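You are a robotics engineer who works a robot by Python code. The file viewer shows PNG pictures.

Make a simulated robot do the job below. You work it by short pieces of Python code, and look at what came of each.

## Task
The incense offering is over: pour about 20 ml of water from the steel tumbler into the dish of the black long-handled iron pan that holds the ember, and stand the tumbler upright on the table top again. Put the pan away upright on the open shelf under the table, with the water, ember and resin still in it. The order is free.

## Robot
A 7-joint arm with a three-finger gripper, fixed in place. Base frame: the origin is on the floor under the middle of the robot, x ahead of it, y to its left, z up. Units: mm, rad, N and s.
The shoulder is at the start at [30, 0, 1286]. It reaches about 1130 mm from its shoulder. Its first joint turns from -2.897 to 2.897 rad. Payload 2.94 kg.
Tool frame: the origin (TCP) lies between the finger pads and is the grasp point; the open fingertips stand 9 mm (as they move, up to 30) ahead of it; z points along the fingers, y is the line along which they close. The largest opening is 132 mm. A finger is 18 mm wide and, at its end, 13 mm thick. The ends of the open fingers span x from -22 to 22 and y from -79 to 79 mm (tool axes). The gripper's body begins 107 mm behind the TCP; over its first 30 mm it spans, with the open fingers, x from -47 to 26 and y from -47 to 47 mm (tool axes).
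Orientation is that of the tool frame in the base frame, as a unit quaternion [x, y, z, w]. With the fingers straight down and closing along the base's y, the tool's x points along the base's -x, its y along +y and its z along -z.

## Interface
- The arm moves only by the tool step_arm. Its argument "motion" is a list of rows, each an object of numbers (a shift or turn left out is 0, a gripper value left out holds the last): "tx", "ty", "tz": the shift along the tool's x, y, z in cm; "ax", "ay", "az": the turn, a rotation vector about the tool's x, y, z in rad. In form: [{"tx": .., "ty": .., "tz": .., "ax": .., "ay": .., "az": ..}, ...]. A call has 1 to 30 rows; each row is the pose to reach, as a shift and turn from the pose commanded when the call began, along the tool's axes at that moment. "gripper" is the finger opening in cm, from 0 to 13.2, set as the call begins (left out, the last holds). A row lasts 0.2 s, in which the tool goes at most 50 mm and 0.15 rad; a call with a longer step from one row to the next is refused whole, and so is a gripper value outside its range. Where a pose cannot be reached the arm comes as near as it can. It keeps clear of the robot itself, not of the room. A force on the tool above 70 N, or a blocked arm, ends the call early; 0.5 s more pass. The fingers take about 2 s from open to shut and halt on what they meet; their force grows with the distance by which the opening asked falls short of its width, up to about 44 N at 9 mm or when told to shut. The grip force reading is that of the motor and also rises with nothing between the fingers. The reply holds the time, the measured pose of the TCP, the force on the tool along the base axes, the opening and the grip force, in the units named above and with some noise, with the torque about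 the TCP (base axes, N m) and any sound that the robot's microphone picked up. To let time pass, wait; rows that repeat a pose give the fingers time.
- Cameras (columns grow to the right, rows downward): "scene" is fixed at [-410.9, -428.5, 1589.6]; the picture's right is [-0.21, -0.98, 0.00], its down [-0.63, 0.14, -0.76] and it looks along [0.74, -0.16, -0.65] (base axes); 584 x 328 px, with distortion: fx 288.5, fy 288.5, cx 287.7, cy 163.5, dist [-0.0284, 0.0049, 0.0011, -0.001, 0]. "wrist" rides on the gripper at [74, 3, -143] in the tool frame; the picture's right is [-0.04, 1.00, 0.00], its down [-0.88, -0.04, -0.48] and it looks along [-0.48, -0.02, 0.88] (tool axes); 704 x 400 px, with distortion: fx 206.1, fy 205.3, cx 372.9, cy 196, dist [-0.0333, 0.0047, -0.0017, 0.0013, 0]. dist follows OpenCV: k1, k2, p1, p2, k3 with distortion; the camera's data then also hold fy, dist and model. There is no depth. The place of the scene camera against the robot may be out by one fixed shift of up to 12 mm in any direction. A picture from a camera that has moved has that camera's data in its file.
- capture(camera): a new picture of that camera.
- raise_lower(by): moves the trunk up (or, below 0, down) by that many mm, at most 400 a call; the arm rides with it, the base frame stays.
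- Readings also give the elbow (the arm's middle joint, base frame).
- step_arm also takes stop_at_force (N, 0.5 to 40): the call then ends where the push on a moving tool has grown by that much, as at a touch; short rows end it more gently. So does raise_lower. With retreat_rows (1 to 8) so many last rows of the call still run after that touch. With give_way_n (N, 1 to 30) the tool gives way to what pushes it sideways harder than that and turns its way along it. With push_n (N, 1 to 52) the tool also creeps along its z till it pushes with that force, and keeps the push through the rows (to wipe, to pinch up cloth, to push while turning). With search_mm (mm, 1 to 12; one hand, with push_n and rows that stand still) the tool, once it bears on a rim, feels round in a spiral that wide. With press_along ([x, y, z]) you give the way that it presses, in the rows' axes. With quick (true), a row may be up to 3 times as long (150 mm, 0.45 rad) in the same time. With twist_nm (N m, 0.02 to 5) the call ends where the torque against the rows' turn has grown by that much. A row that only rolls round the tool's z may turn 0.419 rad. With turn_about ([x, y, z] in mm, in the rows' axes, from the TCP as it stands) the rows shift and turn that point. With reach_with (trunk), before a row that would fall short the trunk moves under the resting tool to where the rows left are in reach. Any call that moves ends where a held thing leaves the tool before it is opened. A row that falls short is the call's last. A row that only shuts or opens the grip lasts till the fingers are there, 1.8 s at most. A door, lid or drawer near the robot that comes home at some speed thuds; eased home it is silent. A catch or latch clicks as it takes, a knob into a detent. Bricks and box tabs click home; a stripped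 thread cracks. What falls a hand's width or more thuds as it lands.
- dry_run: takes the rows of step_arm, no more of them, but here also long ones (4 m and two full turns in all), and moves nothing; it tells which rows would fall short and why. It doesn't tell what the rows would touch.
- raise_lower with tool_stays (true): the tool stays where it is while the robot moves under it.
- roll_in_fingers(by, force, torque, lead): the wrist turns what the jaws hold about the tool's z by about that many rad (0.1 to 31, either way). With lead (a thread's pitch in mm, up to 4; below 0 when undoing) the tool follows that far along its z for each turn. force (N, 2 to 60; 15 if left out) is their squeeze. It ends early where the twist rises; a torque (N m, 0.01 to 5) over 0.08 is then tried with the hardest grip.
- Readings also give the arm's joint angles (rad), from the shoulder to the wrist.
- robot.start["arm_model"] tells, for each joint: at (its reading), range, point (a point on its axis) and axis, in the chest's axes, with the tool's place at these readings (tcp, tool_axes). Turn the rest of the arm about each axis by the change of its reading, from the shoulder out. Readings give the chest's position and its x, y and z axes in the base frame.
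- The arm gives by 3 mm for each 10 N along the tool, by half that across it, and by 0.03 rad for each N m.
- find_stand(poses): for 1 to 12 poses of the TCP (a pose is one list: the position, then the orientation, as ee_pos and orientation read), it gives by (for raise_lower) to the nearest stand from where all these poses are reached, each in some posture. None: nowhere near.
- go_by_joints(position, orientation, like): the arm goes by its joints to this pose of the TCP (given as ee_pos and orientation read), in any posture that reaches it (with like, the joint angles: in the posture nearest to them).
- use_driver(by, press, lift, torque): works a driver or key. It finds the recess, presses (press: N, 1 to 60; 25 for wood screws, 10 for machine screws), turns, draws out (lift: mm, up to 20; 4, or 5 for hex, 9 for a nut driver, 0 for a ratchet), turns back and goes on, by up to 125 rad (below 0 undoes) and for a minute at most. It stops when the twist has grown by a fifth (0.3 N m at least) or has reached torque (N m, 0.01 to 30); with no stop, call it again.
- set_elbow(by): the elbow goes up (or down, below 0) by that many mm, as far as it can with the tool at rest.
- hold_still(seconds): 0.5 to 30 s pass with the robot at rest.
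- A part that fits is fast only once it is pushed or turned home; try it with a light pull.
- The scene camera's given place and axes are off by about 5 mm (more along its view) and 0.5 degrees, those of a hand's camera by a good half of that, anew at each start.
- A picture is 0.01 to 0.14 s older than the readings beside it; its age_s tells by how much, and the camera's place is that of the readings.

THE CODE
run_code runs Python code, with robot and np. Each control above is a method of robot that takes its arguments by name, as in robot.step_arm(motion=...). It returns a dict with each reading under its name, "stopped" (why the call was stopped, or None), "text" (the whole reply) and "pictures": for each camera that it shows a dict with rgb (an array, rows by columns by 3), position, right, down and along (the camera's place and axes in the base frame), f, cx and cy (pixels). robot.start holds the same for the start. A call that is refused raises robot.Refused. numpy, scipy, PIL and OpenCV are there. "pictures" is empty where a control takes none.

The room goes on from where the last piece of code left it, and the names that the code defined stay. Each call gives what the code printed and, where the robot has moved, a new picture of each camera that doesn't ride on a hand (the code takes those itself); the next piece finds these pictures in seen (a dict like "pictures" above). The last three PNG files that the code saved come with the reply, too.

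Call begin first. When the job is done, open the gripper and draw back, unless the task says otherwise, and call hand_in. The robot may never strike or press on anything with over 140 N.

Request:
begin()

```text
The code runs in /workdir/runs/start0.
clock: 0.0
ee_pos: [568.1, -229.7, 1287.1]
orientation: [0.0, 1.0, 0.001, -0.001]
contact_force: [0.1, 0.2, 0.7]
torque: [-0.01, -0.01, 0.01]
opening: 132.2
grip_force: 0.1
joint angles: [0.408, 0.157, 0.368, 1.442, 0.002, 1.171, -0.408]
elbow: [197.7, -72.2, 1680.8]
trunk travel left (down, up): [-350.0, 190.0]
chest position: [5.2, -1.7, 1286.2]
chest axes: [[1.0, 0.0002, -0.0042], [-0.0002, 1.0, 0.0007], [0.0042, -0.0007, 1.0]]
at 0 s; pictures: scene
```

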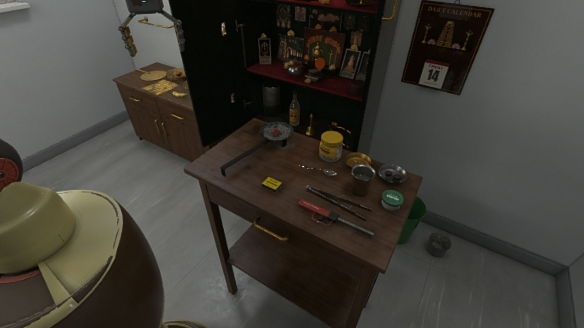

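```python
import numpy as np, cv2
from PIL import Image
print(robot.start.keys())
print(robot.start['arm_model'])
for k,v in robot.start['pictures'].items():
    print(k,{a:(b if a!='rgb' else b.shape) for a,b in v.items()})
r=robot.capture(camera='wrist')
print(r['text'])
for k,v in r['pictures'].items():
    print(k,{a:(b if a!='rgb' else b.shape) for a,b in v.items()})
w=r['pictures']['wrist']
Image.fromarray(w['rgb']).resize((1408,800),Image.LANCZOS).save('w.png')
s=robot.start['pictures']['scene']
Image.fromarray(s['rgb'][90:328,170:460]).resize((290*5,238*5),Image.LANCZOS).save('s.png')
```

```text
dict_keys(['stopped', 'text', 'clock', 'ee_pos', 'orientation', 'contact_force', 'torque', 'opening', 'grip_force', 'joint angles', 'elbow', 'trunk travel left (down, up)', 'chest position', 'chest axes', 'pictures', 'arm_model'])
{'at': [0.40806, 0.15778, 0.36826, 1.44199, 0.00122, 1.17077, -0.40876], 'range': [[-2.86234, 2.86234], [-1.46608, 2.05949], [-0.45379, 1.65806], [0.03491, 2.56563], [-2.86234, 2.86234], [-2.00713, 2.00713], [-3.00197, 3.00197]], 'point': [[25.3, 0.8, -176.8], [24.6, 0.9, 1.2], [55.9, -12.9, 222.1], [191.2, -71.6, 395.3], [317.9, -126.3, 383.1], [555.9, -229.1, 275.5], [556.4, -229.2, 205.5]], 'axis': [[0.0042, -0.0007, -1.0], [0.3968, 0.9179, 0.001], [0.3968, 0.9179, 0.001], [0.3968, 0.9179, 0.001], [0.848, -0.3662, -0.383], [0.3973, 0.9177, 0.0022], [0.0072, -0.0007, -1.0]], 'slides': [False, False, False, False, False, False, False], 'tcp': [557.8, -229.3, 7.5], 'tool_axes': [[-1.0, -0.0002, -0.0072], [-0.0002, 1.0, -0.0007], [0.0072, -0.0007, -1.0]]}
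scene {'position': array([-410.9, -428.5, 1589.6]), 'right': array([-0.2142, -0.9768,  0.    ]), 'down': array([-0.6324,  0.1387, -0.7621]), 'along': array([ 0.7444, -0.1633, -0.6474]), 'f': 288.5, 'cx': 287.7, 'cy': 163.5, 'fy': 288.5, 'dist': array([-0.0284,  0.0049,  0.0011, -0.001 ,  0.    ]), 'model': 'radial', 'age_s': 0.098, 'rgb': (328, 584, 3)}
wrist {'position': array([ 495.2, -228.6, 1429.6]), 'right': array([0.0438, 0.9991, 0.0019]), 'down': array([ 0.8788, -0.0395,  0.4757]), 'along': array([ 0.4753, -0.0192, -0.8796]), 'f': 206.1, 'cx': 372.9, 'cy': 196.0, 'fy': 205.3, 'dist': array([-0.0333,  0.0047, -0.0017,  0.0013,  0.    ]), 'model': 'radial', 'age_s': 0.099, 'rgb': (400, 704, 3)}
taken
wrist {'position': array([ 495.2, -228.6, 1429.6]), 'right': array([0.0438, 0.9991, 0.0019]), 'down': array([ 0.8788, -0.0395,  0.4757]), 'along': array([ 0.4753, -0.0192, -0.8796]), 'f': 206.1, 'cx': 372.9, 'cy': 196.0, 'fy': 205.3, 'dist': array([-0.0333,  0.0047, -0.0017,  0.0013,  0.    ]), 'model': 'radial', 'age_s': 0.099, 'rgb': (400, 704, 3)}
at 0 s; pictures: w.png, s.png
```

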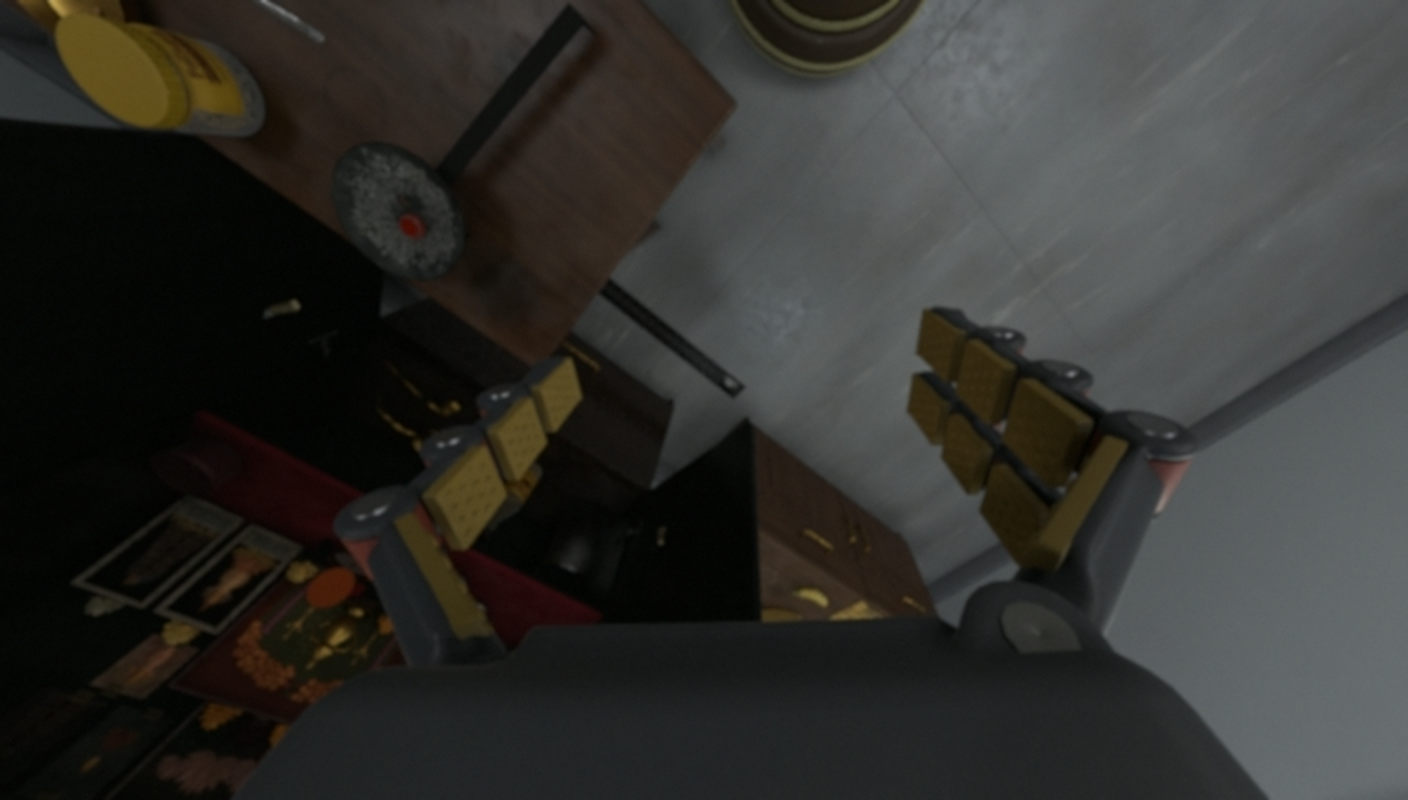

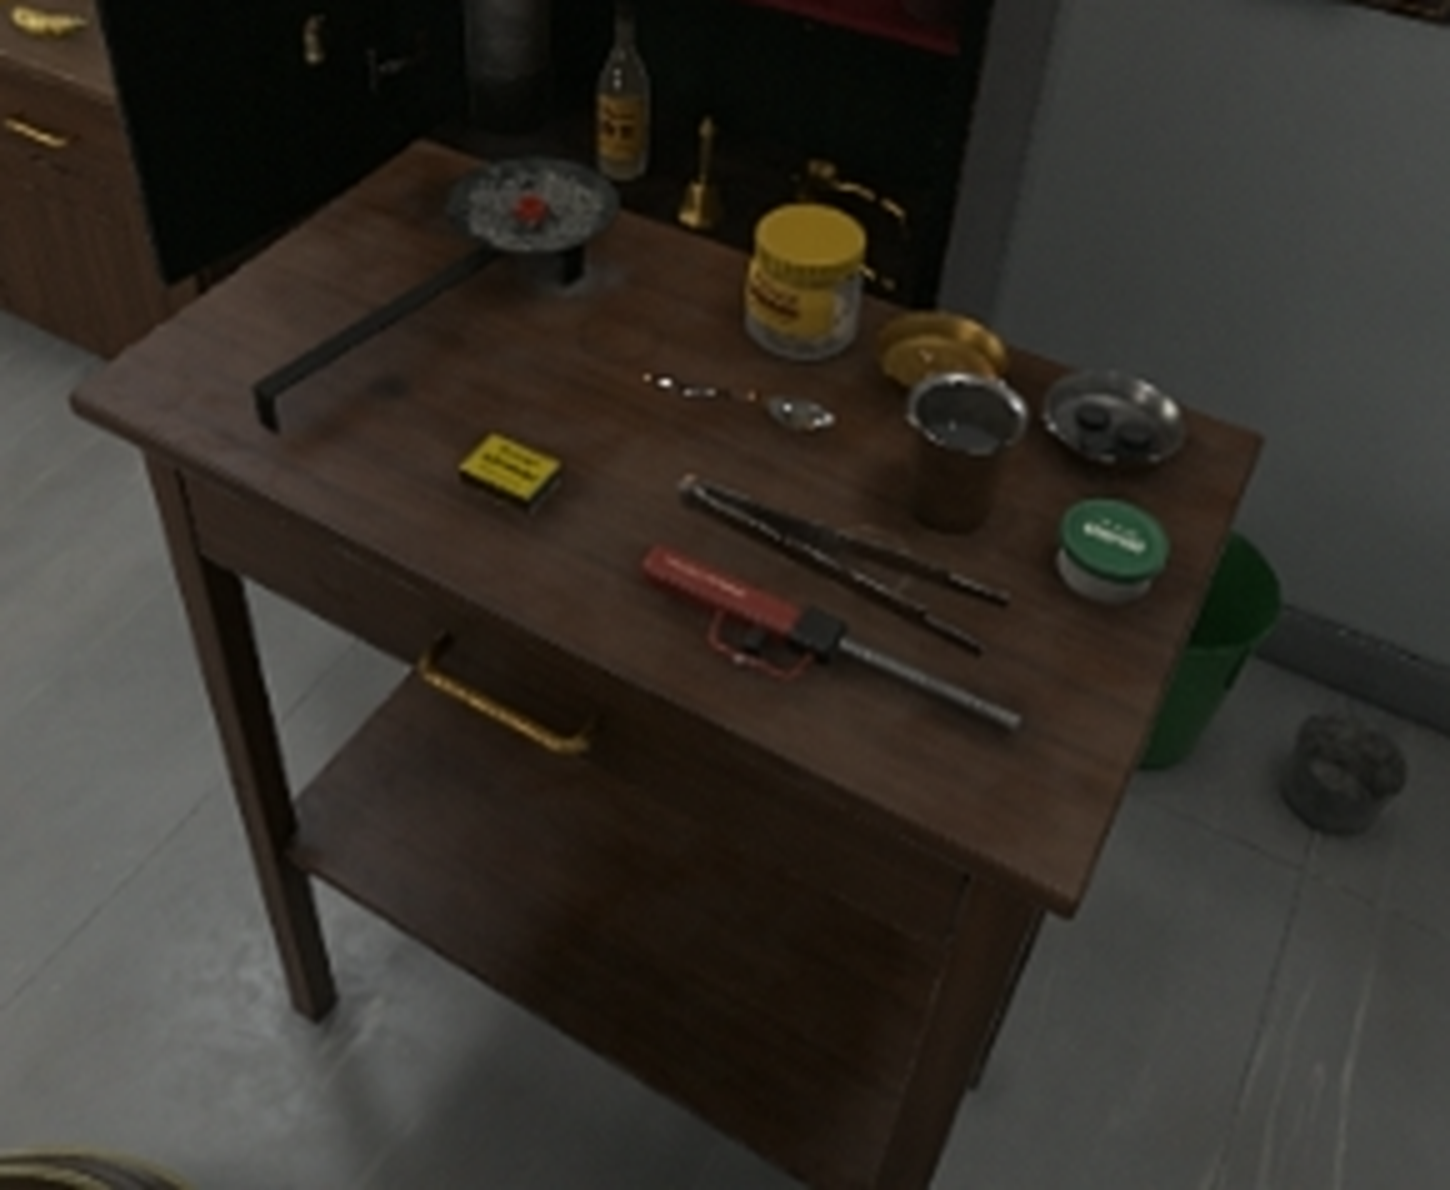

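```python
from scipy.spatial.transform import Rotation as Rot
np.set_printoptions(precision=3,suppress=True,linewidth=150)
def Kmat(c): return np.array([[c['f'],0,c['cx']],[0,c['fy'],c['cy']],[0,0,1.]])
def ray(c,u,v):
    p=cv2.undistortPointsIter(np.array([[[u,v]]],float),Kmat(c),np.array(c['dist'],float),None,None,(3,50,1e-9))[0,0]
    d=c['right']*p[0]+c['down']*p[1]+c['along']
    return np.array(c['position'],float),d/np.linalg.norm(d)
def proj(c,P):
    P=np.atleast_2d(np.array(P,float))-c['position']
    Q=np.stack([P@c['right'],P@c['down'],P@c['along']],1)
    uv,_=cv2.projectPoints(Q,np.zeros(3),np.zeros(3),Kmat(c),np.array(c['dist'],float))
    return uv[:,0]
def onz(c,u,v,z):
    o,d=ray(c,u,v); return o+d*(z-o[2])/d[2]
def tri(obs):
    A=np.zeros((3,3));b=np.zeros(3);rs=[]
    for c,u,v in obs:
        o,d=ray(c,u,v);M=np.eye(3)-np.outer(d,d);A+=M;b+=M@o;rs.append((o,M))
    P=np.linalg.solve(A,b)
    return P,[round(float(np.linalg.norm(M@(P-o))),1) for o,M in rs]
S0=s;W0=w
def sc(u,v): return (S0,(u+.5)/5-.5+170,(v+.5)/5-.5+90)
def w0(u,v): return (W0,(u+.5)/2-.5,(v+.5)/2-.5)
print('corner NL',tri([sc(72,400),w0(736,103)]))
print('ember',tri([sc(531,207),w0(411,226)]))
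print('handle end top',tri([sc(260,388),w0(578,14)]))
print('jar lid',tri([sc(811,232),w0(112,70)]))
```

```text
corner NL (array([ 428.168, -232.859,  901.395]), [3.2, 3.2])
ember (array([ 525.888, -589.931,  956.112]), [5.6, 5.6])
handle end top (array([ 358.554, -370.895,  947.41 ]), [3.7, 3.7])
jar lid (array([ 385.497, -767.262, 1001.113]), [4.6, 4.6])
at 0 s; pictures: none, as the robot has not moved
```

```python
for n,(u,v),z in [('NL',(72,400),900),('FL',(422,142),900),('FR',(1262,436),900),('NR',(1075,900),900),('tumbler base',(953,505),900),('tumbler rim',(967,412),990),('green',(1113,535),935),('steel dish',(1113,415),915),('brass',(942,350),915),('jar',(803,330),900),('match',(510,465),915),('spoon',(800,412),905),('tongs',(690,490),905),('tongs2',(1005,600),905),('lighter',(650,562),910),('lighter2',(1018,720),910),('handle foot',(270,430),900),('pan foot',(572,282),900)]:
    print(n,onz(*sc(u,v),z))
print('leg floor',onz(*sc(318,1020),0))
for z in (300,350,400,450,500): print(z,onz(*sc(295,848),z),onz(*sc(830,1189),z))
print(onz(*w0(540,372),900),onz(*w0(185,135),900),onz(*w0(640,0),900))
s=robot.start['pictures']['scene']
im=np.clip((s['rgb']/255.)**0.6*255,0,255).astype(np.uint8)
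Image.fromarray(im).resize((584*3,328*3),Image.LANCZOS).save('s.png')
```

```text
NL [ 429.224 -229.345  900.   ]
FL [ 726.583 -521.409  900.   ]
FR [  210.159 -1049.801   900.   ]
NR [ -85.929 -756.866  900.   ]
tumbler base [ 194.161 -808.608  900.   ]
tumbler rim [ 188.579 -799.84   990.   ]
green [ 117.73 -876.32  935.  ]
steel dish [ 238.654 -945.35   915.   ]
brass [ 331.117 -856.111  915.   ]
jar [ 392.81  -771.011  900.   ]
match [ 279.79  -524.799  915.   ]
spoon [ 299.018 -736.351  905.   ]
tongs [ 240.689 -639.463  905.   ]
tongs2 [ 106.292 -804.648  905.   ]
lighter [ 179.821 -596.432  910.   ]
lighter2 [  18.465 -771.324  910.   ]
handle foot [ 366.163 -367.909  900.   ]
pan foot [ 490.182 -611.109  900.   ]
leg floor [ 387.409 -292.725    0.   ]
300 [ 416.616 -309.115  300.   ] [   1.187 -723.365  300.   ]
350 [ 384.531 -313.744  350.   ] [ -14.79  -711.932  350.   ]
400 [ 352.447 -318.372  400.   ] [ -30.767 -700.5    400.   ]
450 [ 320.363 -323.001  450.   ] [ -46.745 -689.068  450.   ]
500 [ 288.279 -327.63   500.   ] [ -62.722 -677.635  500.   ]
[ 734.87  -534.508  900.   ] [ 420.99  -864.982  900.   ] [ 338.693 -325.586  900.   ]
at 0 s; pictures: s.png
```

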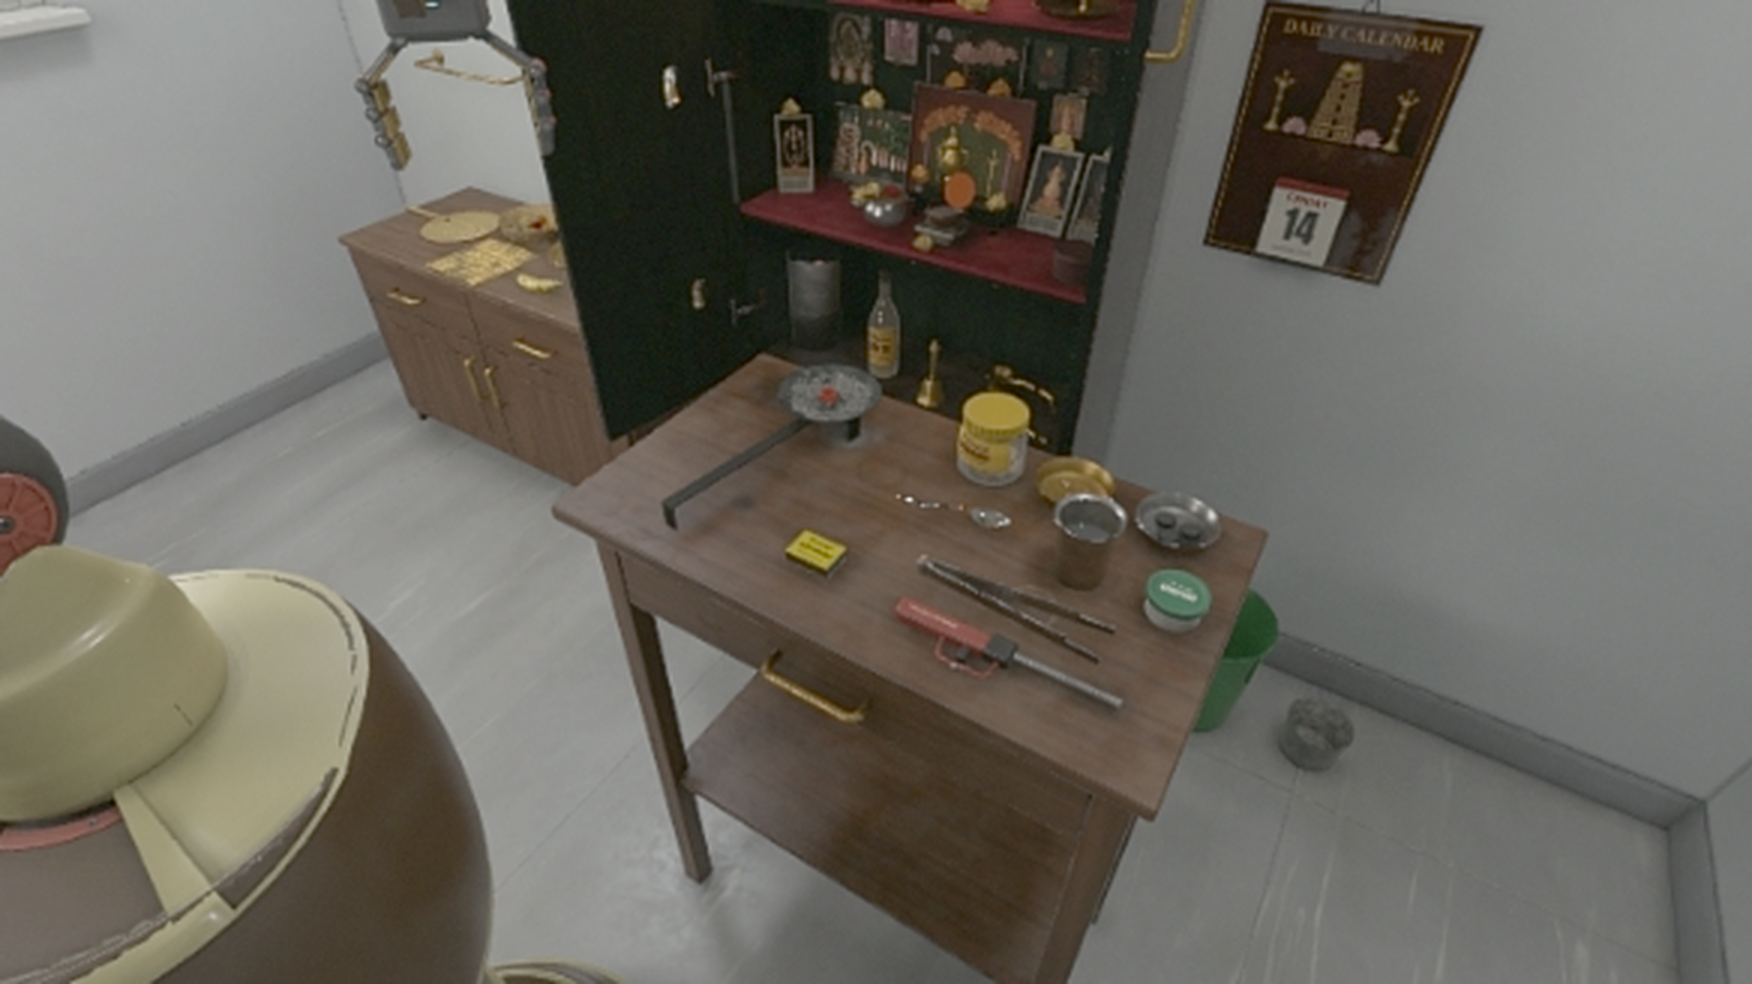

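```python
def sc3(u,v): return (S0,(u+.5)/3-.5,(v+.5)/3-.5)
im=np.clip((W0['rgb']/255.)**0.5*255,0,255).astype(np.uint8)
Image.fromarray(im).resize((1408,800),Image.LANCZOS).save('w.png')
print('left door outer bottom',tri([sc3(612,437),w0(750,420)]))
print('red shelf left',tri([sc3(742,208),w0(600,615)]))
print('red shelf right',tri([sc3(1085,297),w0(200,412)]))
O=np.array([429.,-229.,0]);A=np.array([-0.698,-0.716,0]);B=np.array([0.716,-0.698,0]);Z=np.array([0,0,1.])
def T(P): 
    P=np.array(P,float)-O; return np.array([P@A,P@B,P[2]])
def Tb(a,b,z): return O+a*A+b*B+z*Z
for P in [tri([sc3(612,437),w0(750,420)])[0],tri([sc3(742,208),w0(600,615)])[0],tri([sc3(1085,297),w0(200,412)])[0]]: print(T(P))
AM=robot.start['arm_model']
def fk(q,chest=None,axes=None):
    pts=[np.array(p,float) for p in AM['point']]+[np.array(AM['tcp'],float)]
    ax=[np.array(a,float)/np.linalg.norm(a) for a in AM['axis']]
    R=np.array(AM['tool_axes']).T
    for i in range(7):
        Ri=Rot.from_rotvec(ax[i]*(q[i]-AM['at'][i])).as_matrix()
        for j in range(i+1,8): pts[j]=pts[i]+Ri@(pts[j]-pts[i])
        for j in range(i+1,7): ax[j]=Ri@ax[j]
        R=Ri@R
    pts=np.array(pts)
    if chest is not None:
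        C=np.array(axes).T if axes is not None else np.eye(3)
        pts=pts@C.T+np.array(chest); R=C@R
    return pts,R
st=robot.start
print(fk(st['joint angles'],st['chest position'],st['chest axes']))
p=np.array(AM['point']); print(np.linalg.norm(np.diff(p,axis=0),axis=1))
```

```text
left door outer bottom (array([1039.535, -238.45 ,  564.475]), [3.4, 3.4])
red shelf left (array([1263.634, -552.733,  920.035]), [7.0, 7.0])
red shelf right (array([  764.189, -1058.369,   923.343]), [4.8, 4.8])
[-419.387  443.739  564.475]
[-350.782  823.563  920.035]
[359.867 818.895 923.343]
(array([[  29.757,   -0.771, 1109.294],
       [  29.805,   -0.796, 1287.297],
       [  61.878,  -14.674, 1508.084],
       [ 197.756,  -73.389, 1680.828],
       [ 324.431, -128.053, 1668.2  ],
       [ 562.108, -230.76 , 1559.795],
       [ 562.386, -230.787, 1489.793],
       [ 563.156, -230.68 , 1291.788]]), array([[-1.   ,  0.001,  0.004],
       [ 0.001,  1.   ,  0.   ],
       [-0.004,  0.   , -1.   ]]))
[178.001 223.533 227.486 138.542 280.695  70.002]
at 0 s; pictures: w.png
```

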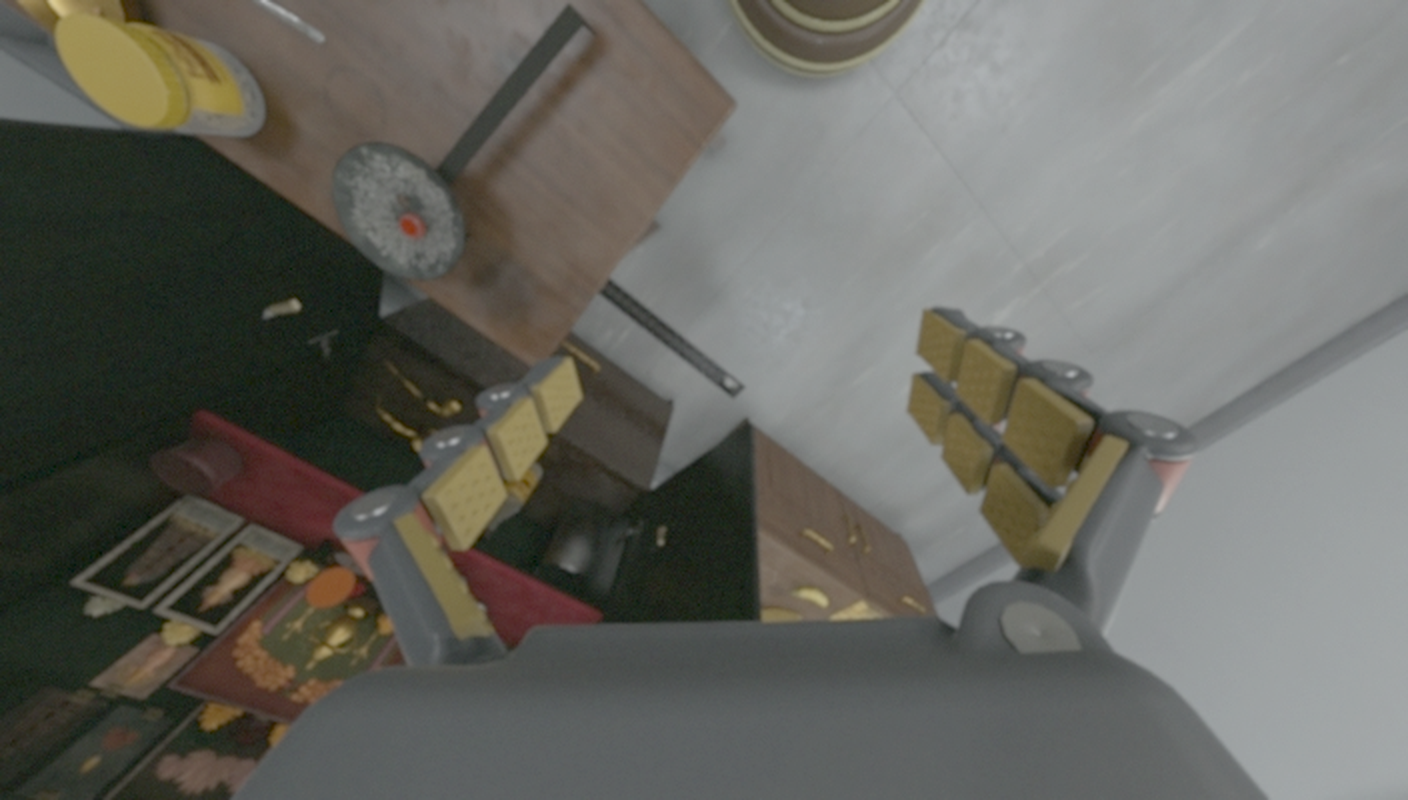

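```python
LAST=dict(robot.start)
def upd(r):
    global LAST
    if 'ee_pos' in r: LAST=r
    return r
def pose(): return np.array(LAST['ee_pos'],float),Rot.from_quat(LAST['orientation']).as_matrix()
def mkR(z,x):
    z=np.array(z,float);z/=np.linalg.norm(z);x=np.array(x,float);x=x-z*(x@z);x/=np.linalg.norm(x)
    return np.stack([x,np.cross(z,x),z],1)
def row(p0,R0,p,R):
    t=R0.T@(p-p0)/10;a=Rot.from_matrix(R0.T@R).as_rotvec()
    return dict(tx=float(t[0]),ty=float(t[1]),tz=float(t[2]),ax=float(a[0]),ay=float(a[1]),az=float(a[2]))
def interp(p0,R0,p,R,step,astep,smooth=False):
    rv=Rot.from_matrix(R0.T@R).as_rotvec()
    n=max(1,int(np.ceil(max(np.linalg.norm(p-p0)/step,np.linalg.norm(rv)/astep)*(1.571 if smooth else 1))))
    out=[]
    for i in range(1,n+1):
        f=i/n
        if smooth: f=(1-np.cos(np.pi*f))/2
        out.append((p0+(p-p0)*f,R0@Rot.from_rotvec(rv*f).as_matrix()))
    return out
def show(r=None):
    r=r or LAST
    p=np.array(r['ee_pos']);R=Rot.from_quat(r['orientation']).as_matrix()
    print('t',r['clock'],'T',T(p).round(1),'z',np.array([R[:,2]@A,R[:,2]@B,R[2,2]]),'x',np.array([R[:,0]@A,R[:,0]@B,R[2,0]]),'F',r['contact_force'],'M',r['torque'],'op',r['opening'],r['grip_force'],'q',r['joint angles'],'elb',T(r['elbow']).round(0),'stop',r['stopped'])
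    for l in r['text'].split('\n'):
        if any(k in l.lower() for k in ('sound','short','heard','thud','click')): print('  !!',l)
def runposes(ps,**kw):
    r=None
    for i in range(0,len(ps),30):
        p0,R0=pose()
        r=upd(robot.step_arm(motion=[row(p0,R0,p,R) for p,R in ps[i:i+30]],**kw))
        if r['stopped']: break
    return r
def move(p=None,R=None,step=35,astep=0.1,smooth=False,quiet=False,**kw):
    p0,R0=pose()
    p=p0 if p is None else np.array(p,float);R=R0 if R is None else R
    r=runposes(interp(p0,R0,p,R,step,astep,smooth),**kw)
    if not quiet: show(r)
    return r
def dry(p,R):
    p0,R0=pose()
    r=robot.dry_run(motion=[row(p0,R0,a,b) for a,b in interp(p0,R0,np.array(p,float),R,60,0.2)][:30]); print(r['text'])
    return r
PICS={}
def cap(name,cam='wrist',g=0.65,scale=2,crop=None,save=True):
    c=robot.capture(camera=cam)['pictures'][cam];PICS[name]=c
    if save: view(name,g,scale,crop)
    return c
def view(name,g=0.65,scale=2,crop=None,fn=None,pts=None):
    c=PICS[name];im=c['rgb']
    x0,y0,x1,y1=crop or (0,0,im.shape[1],im.shape[0])
    im=np.clip((im[y0:y1,x0:x1]/255.)**g*255,0,255).astype(np.uint8)
    im=np.array(Image.fromarray(im).resize((int((x1-x0)*scale),int((y1-y0)*scale)),Image.BICUBIC))
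    if pts is not None:
        for u,v in proj(c,pts):
            cv2.circle(im,(int(round((u-x0+.5)*scale-.5)),int(round((v-y0+.5)*scale-.5))),2,(0,255,0),-1)
    Image.fromarray(im).save(fn or name+'.png')
PICS['S0']=S0;PICS['W0']=W0
Rd=mkR(-Z,-B)
dry(Tb(190,230,1120),Rd)
move(Tb(190,230,1120),Rd)
cap('a1')
```

```text
every row is in reach
t 2.8 T [ 189.7  232.6 1120.9] z [ 0.  0. -1.] x [ 0.002 -1.     0.   ] F [0.4, 0.3, 1.2] M [0.0, -0.01, 0.0] op 132.2 0.1 q [0.887, 0.49, 0.424, 1.246, 0.002, 0.974, -0.115] elb [ 151. -140. 1589.] stop None
at 3 s; pictures: scene, a1.png
```

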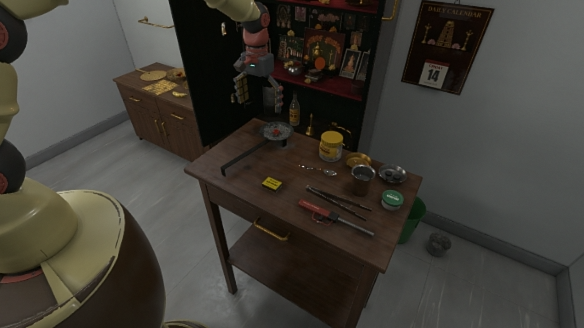

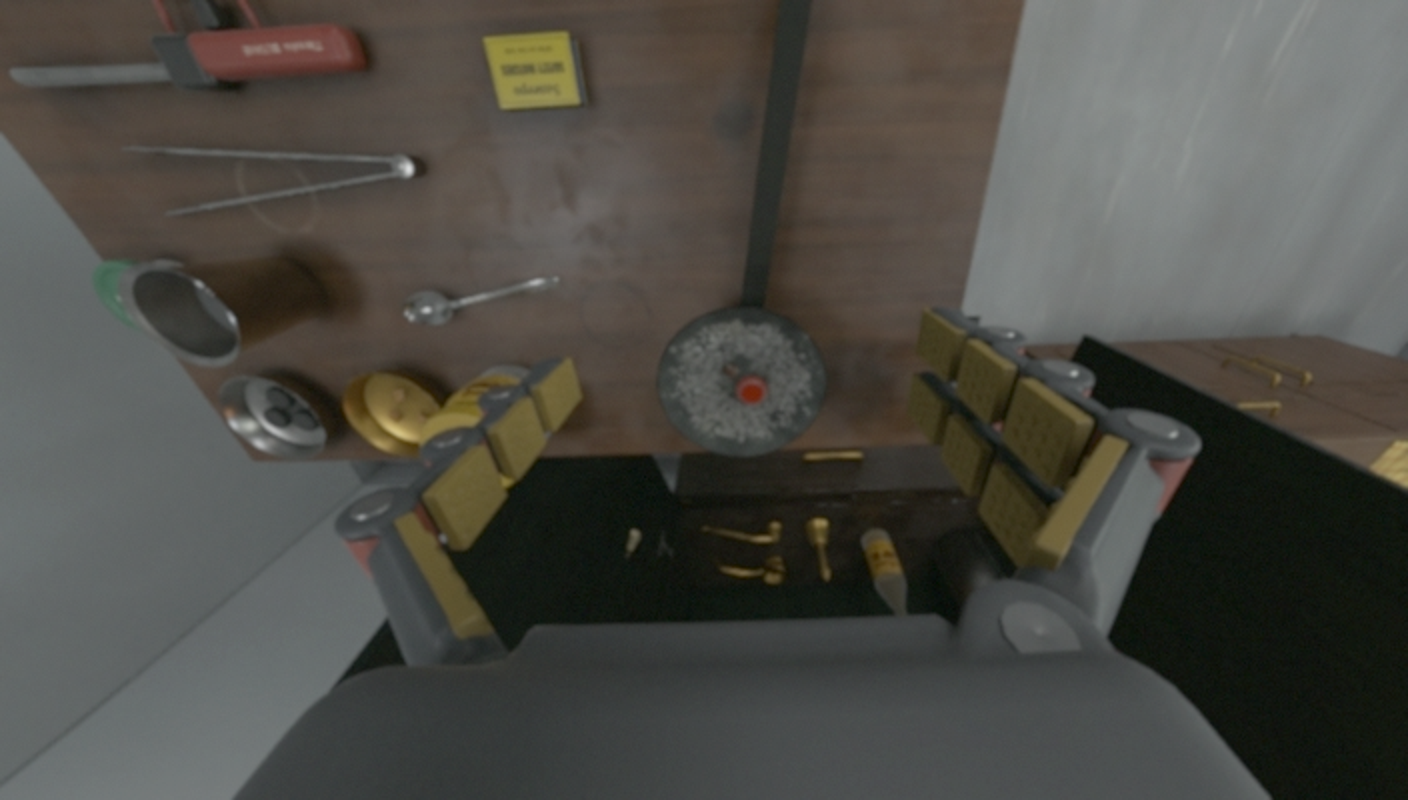

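```python
move(Tb(190,300,1020),Rd); cap('a2')
move(Tb(170,150,1020),Rd); cap('a3')
move(Tb(170,40,1060),Rd); cap('a4')
```

```text
t 4.8 T [ 191.7  298.9 1020.4] z [ 0.  0. -1.] x [ 0.002 -1.     0.   ] F [0.4, -0.6, -0.6] M [-0.01, 0.0, -0.01] op 132.2 0.0 q [0.876, 0.778, 0.384, 1.018, 0.0, 0.953, -0.105] elb [ 154.  -71. 1496.] stop None
t 6.3 T [ 169.4  149.9 1018.5] z [ 0.001  0.007 -1.   ] x [-0.001 -1.    -0.007] F [0.6, -0.8, 0.5] M [0.03, 0.01, -0.01] op 132.2 0.1 q [0.866, 0.394, 0.59, 1.463, 0.0, 0.684, -0.093] elb [ 140. -150. 1581.] stop None
t 8.2 T [ 170.4   39.2 1063.1] z [-0.    -0.004 -1.   ] x [-0.002 -1.     0.004] F [-0.9, -0.2, -0.4] M [-0.02, 0.03, 0.01] op 132.2 0.0 q [0.888, 0.11, 0.648, 1.754, 0.005, 0.634, -0.117] elb [ 138. -238. 1641.] stop None
at 8 s; pictures: scene, a2.png, a3.png, a4.png
```

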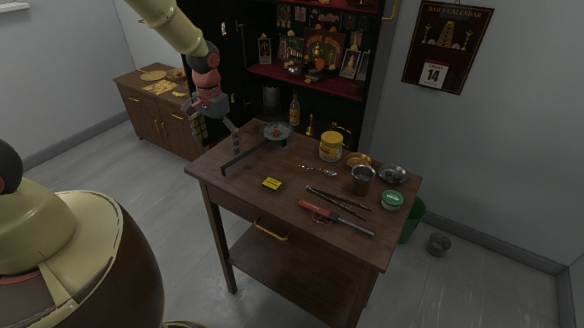

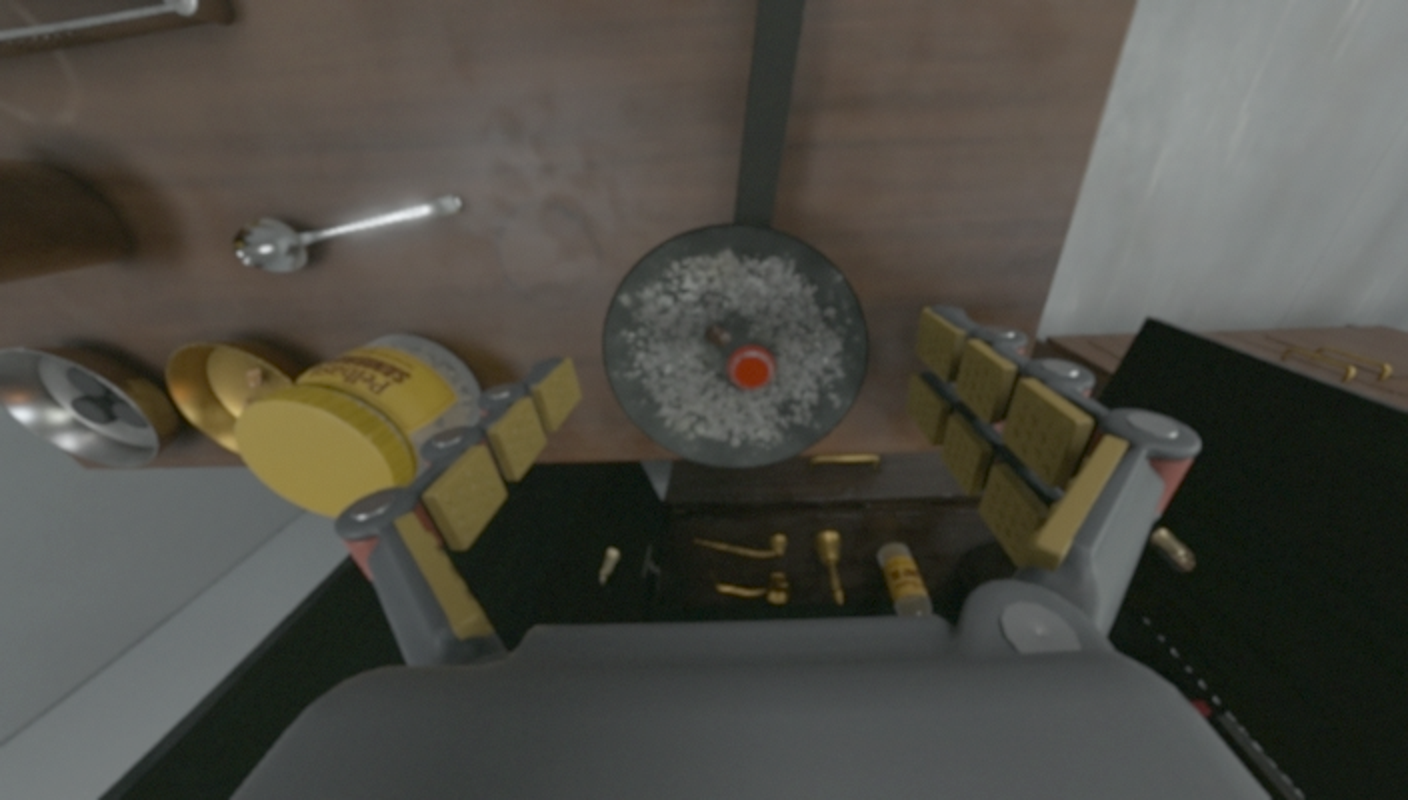

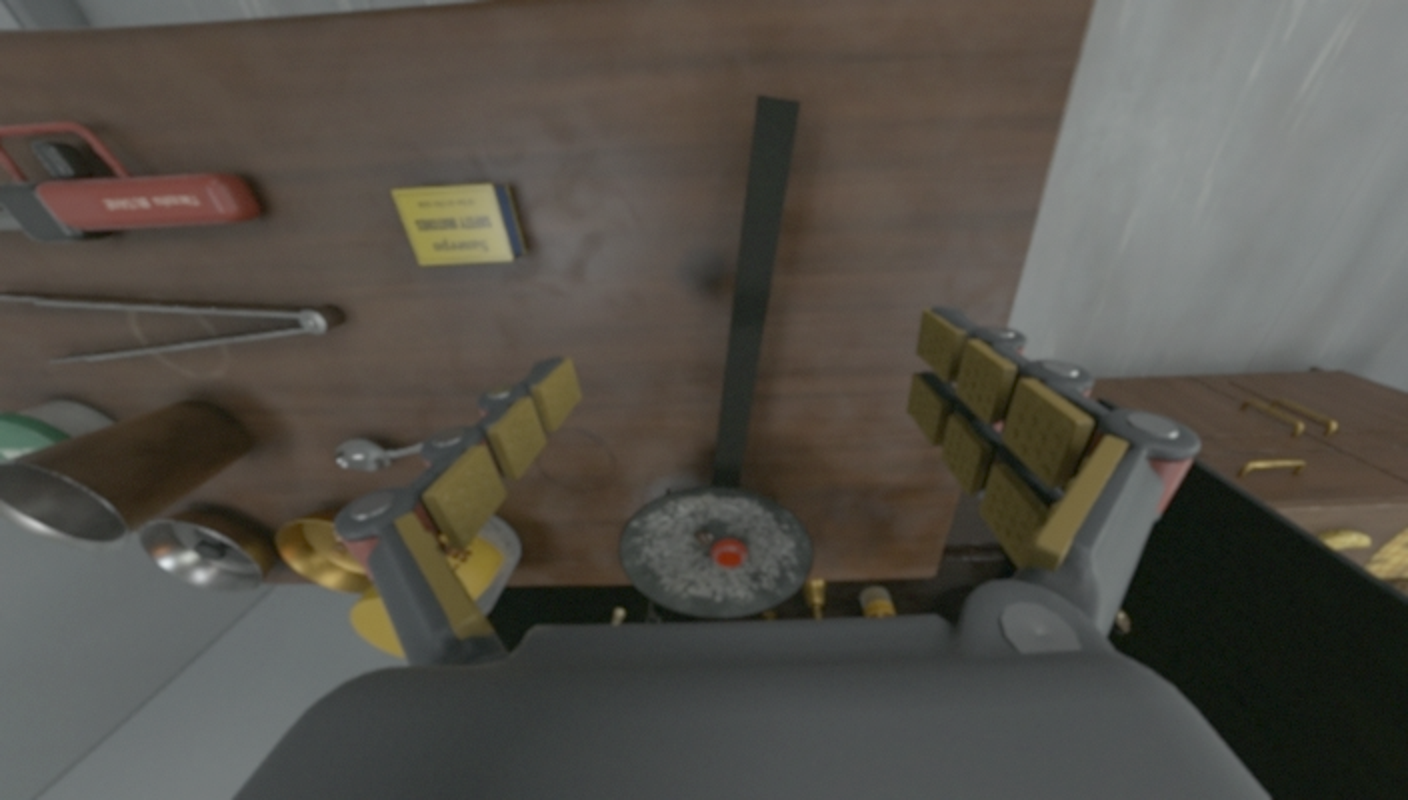

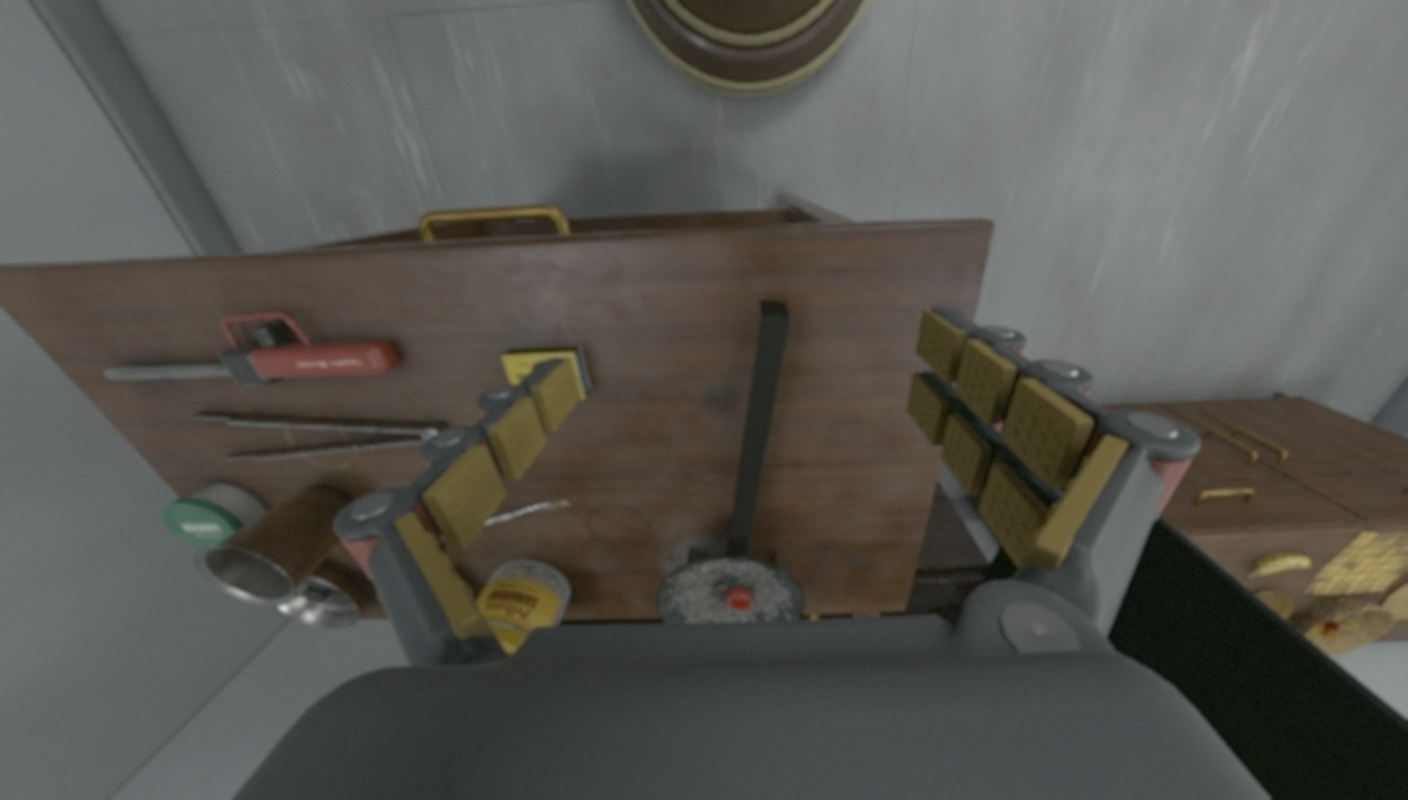

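```python
move(Tb(400,120,1100),Rd,quiet=True)
move(Tb(578,140,1060),Rd); cap('b1')
move(Tb(578,280,1045),Rd); cap('b2')
move(Tb(500,230,1060),Rd); cap('b3')
```

```text
t 12.7 T [ 580.3  138.1 1059.6] z [-0.     0.006 -1.   ] x [-0.001 -1.    -0.006] F [-0.5, 0.7, -0.2] M [-0.02, 0.03, 0.03] op 132.2 0.0 q [1.449, 0.73, 0.37, 1.031, 0.007, 1.0, -0.679] elb [ 346. -156. 1517.] stop None
t 15.2 T [ 576.1  281.  1045.9] z [ 0.002 -0.004 -1.   ] x [-0.002 -1.     0.004] F [-0.2, 0.2, 1.0] M [-0.04, 0.02, -0.02] op 132.2 0.0 q [1.339, 1.267, 0.054, 0.468, -0.002, 1.349, -0.564] elb [ 351.  -74. 1369.] stop None
t 17.4 T [ 499.6  229.4 1061.1] z [ 0.001 -0.002 -1.   ] x [ 0.008 -1.     0.002] F [-0.3, -0.5, -0.1] M [0.03, 0.02, -0.01] op 132.2 0.0 q [1.292, 0.834, 0.326, 0.911, -0.002, 1.065, -0.525] elb [ 306. -109. 1496.] stop None
at 17 s; pictures: scene, b1.png, b2.png, b3.png
```

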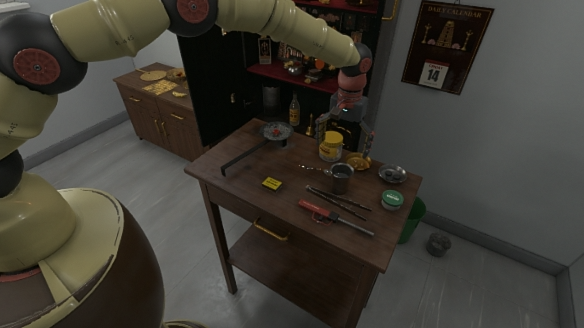

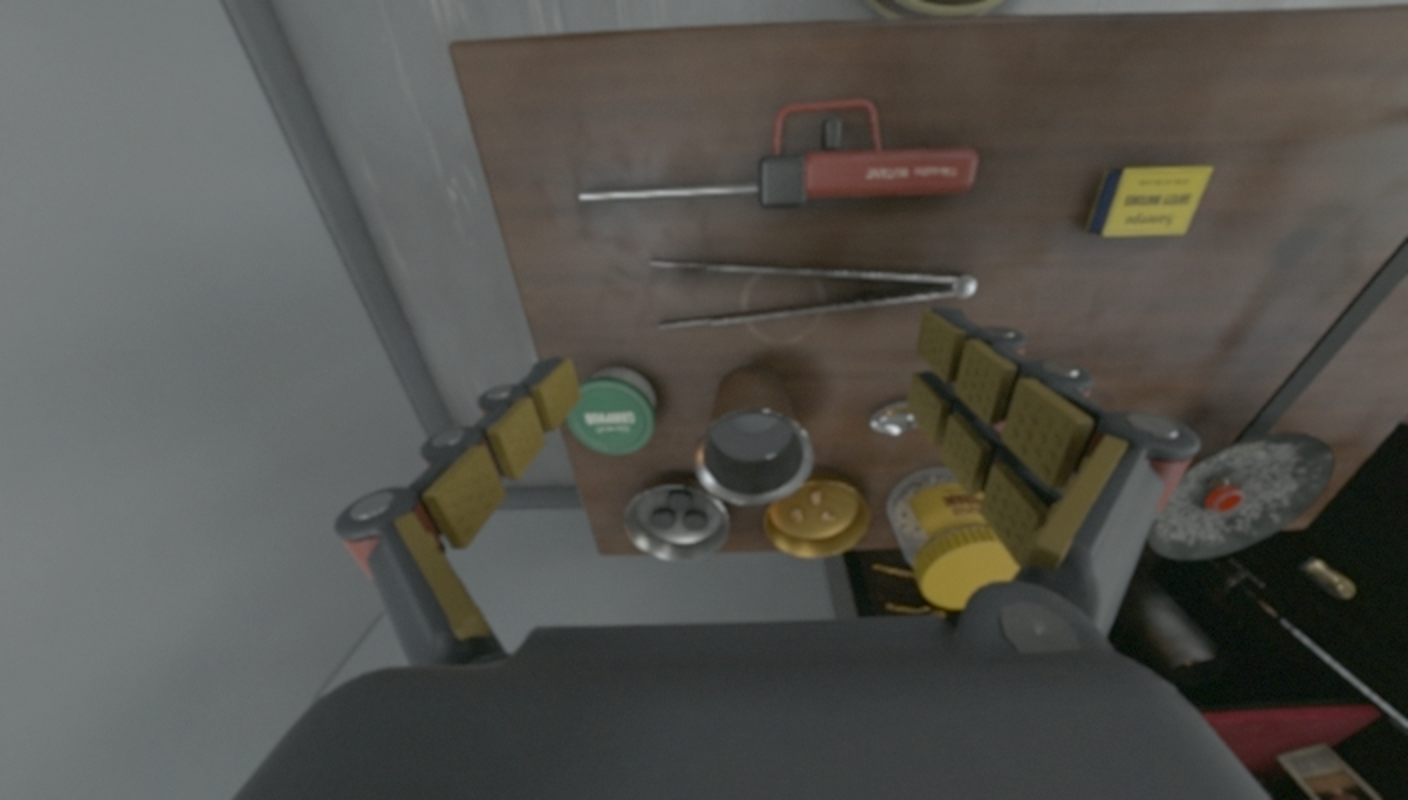

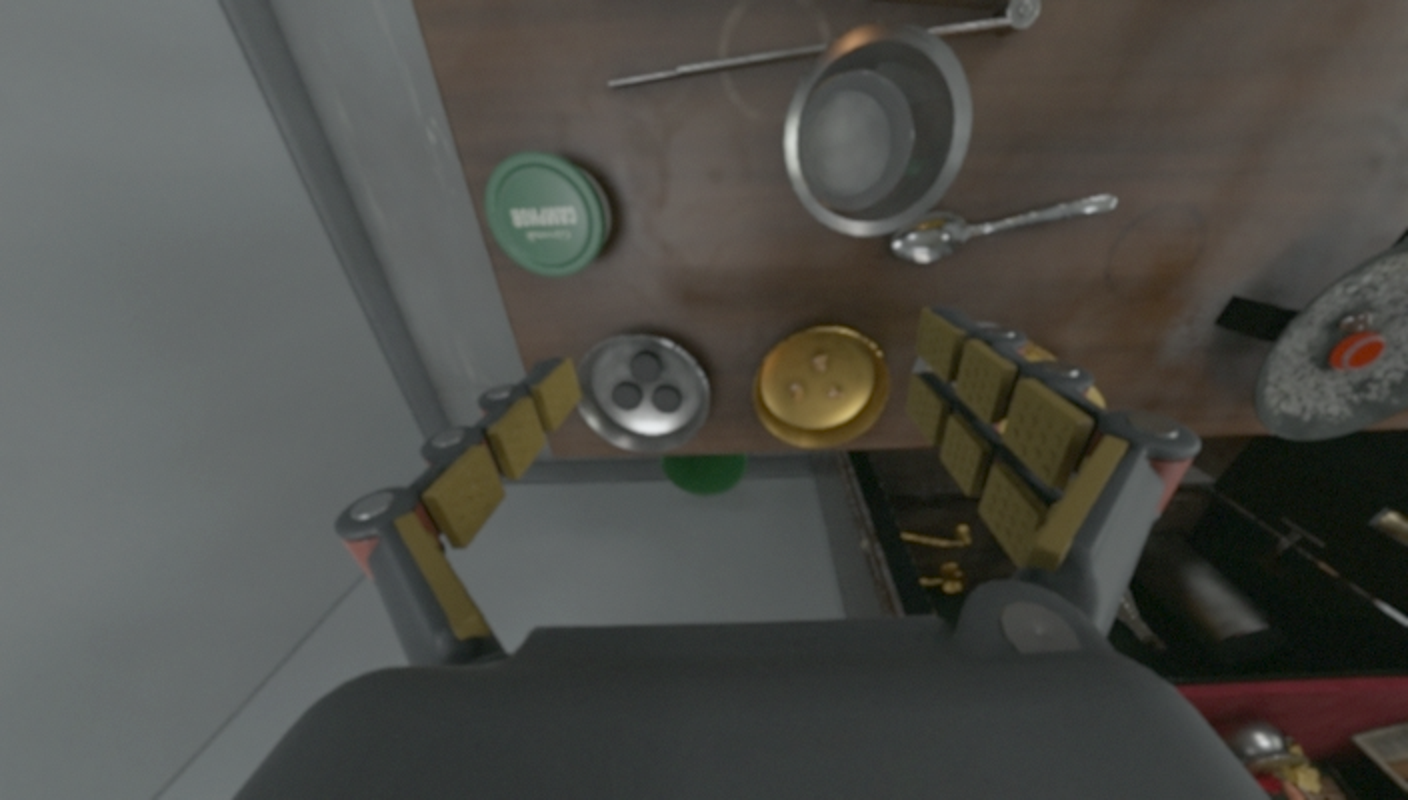

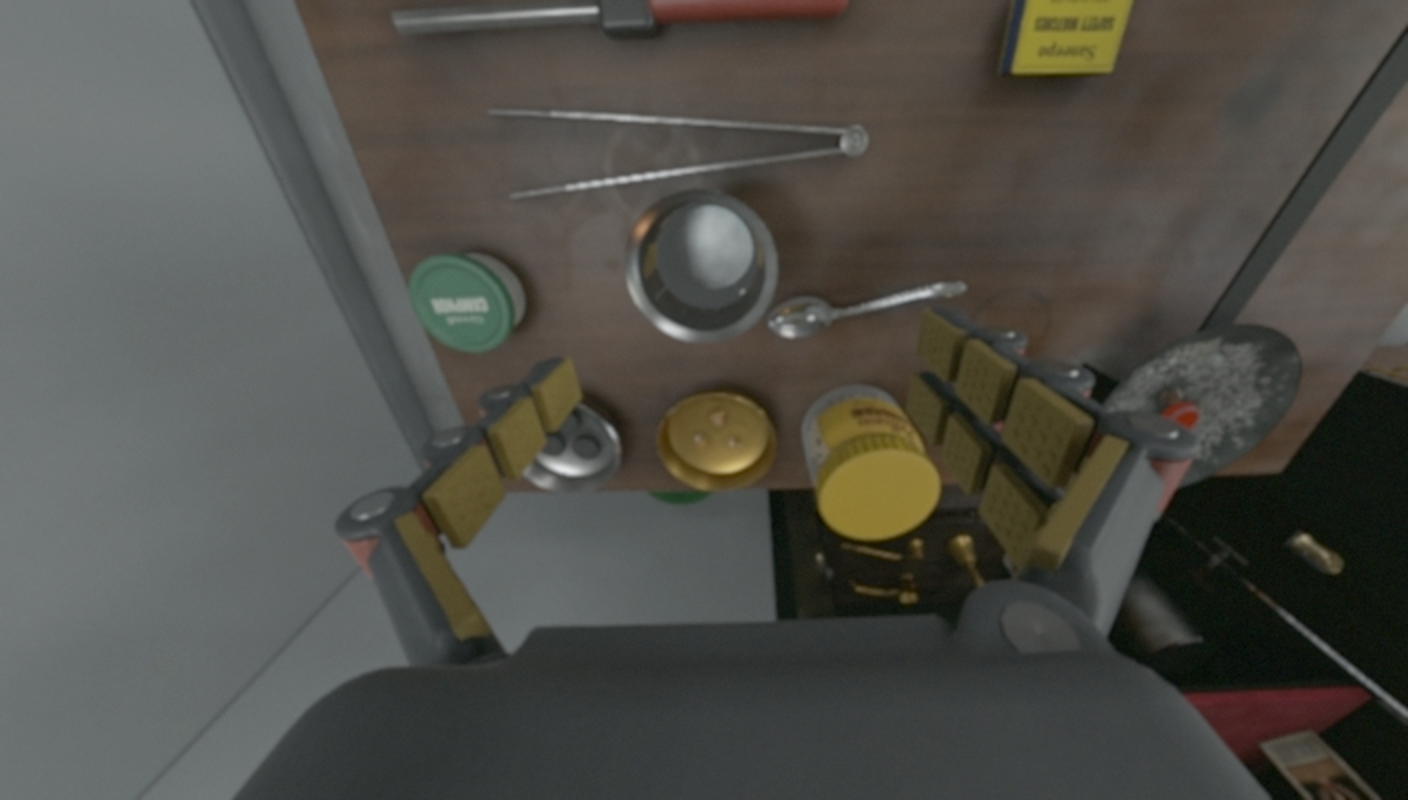

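```python
PICS['S1']=seen['scene']
def P2(n,u,v): return (PICS[n],(u+.5)/2-.5,(v+.5)/2-.5)
P,e=tri([P2('b1',755,456),P2('a1',178,314),sc(967,412)]);print('old rim',T(P),e)
P,e=tri([P2('b2',878,131),P2('b3',702,265)]);print('new rim',T(P),e)
cap('b3b',save=False)
view('S1',crop=(280,120,430,230),scale=8)
view('S0',crop=(280,120,430,230),scale=8)
view('b3b',crop=(290,75,420,190),scale=8)
```

```text
old rim [ 579.508  219.251 1000.142] [0.8, 2.4, 3.2]
new rim [519.597 195.264 999.895] [0.8, 0.8]
at 17 s; pictures: S1.png, S0.png, b3b.png
```

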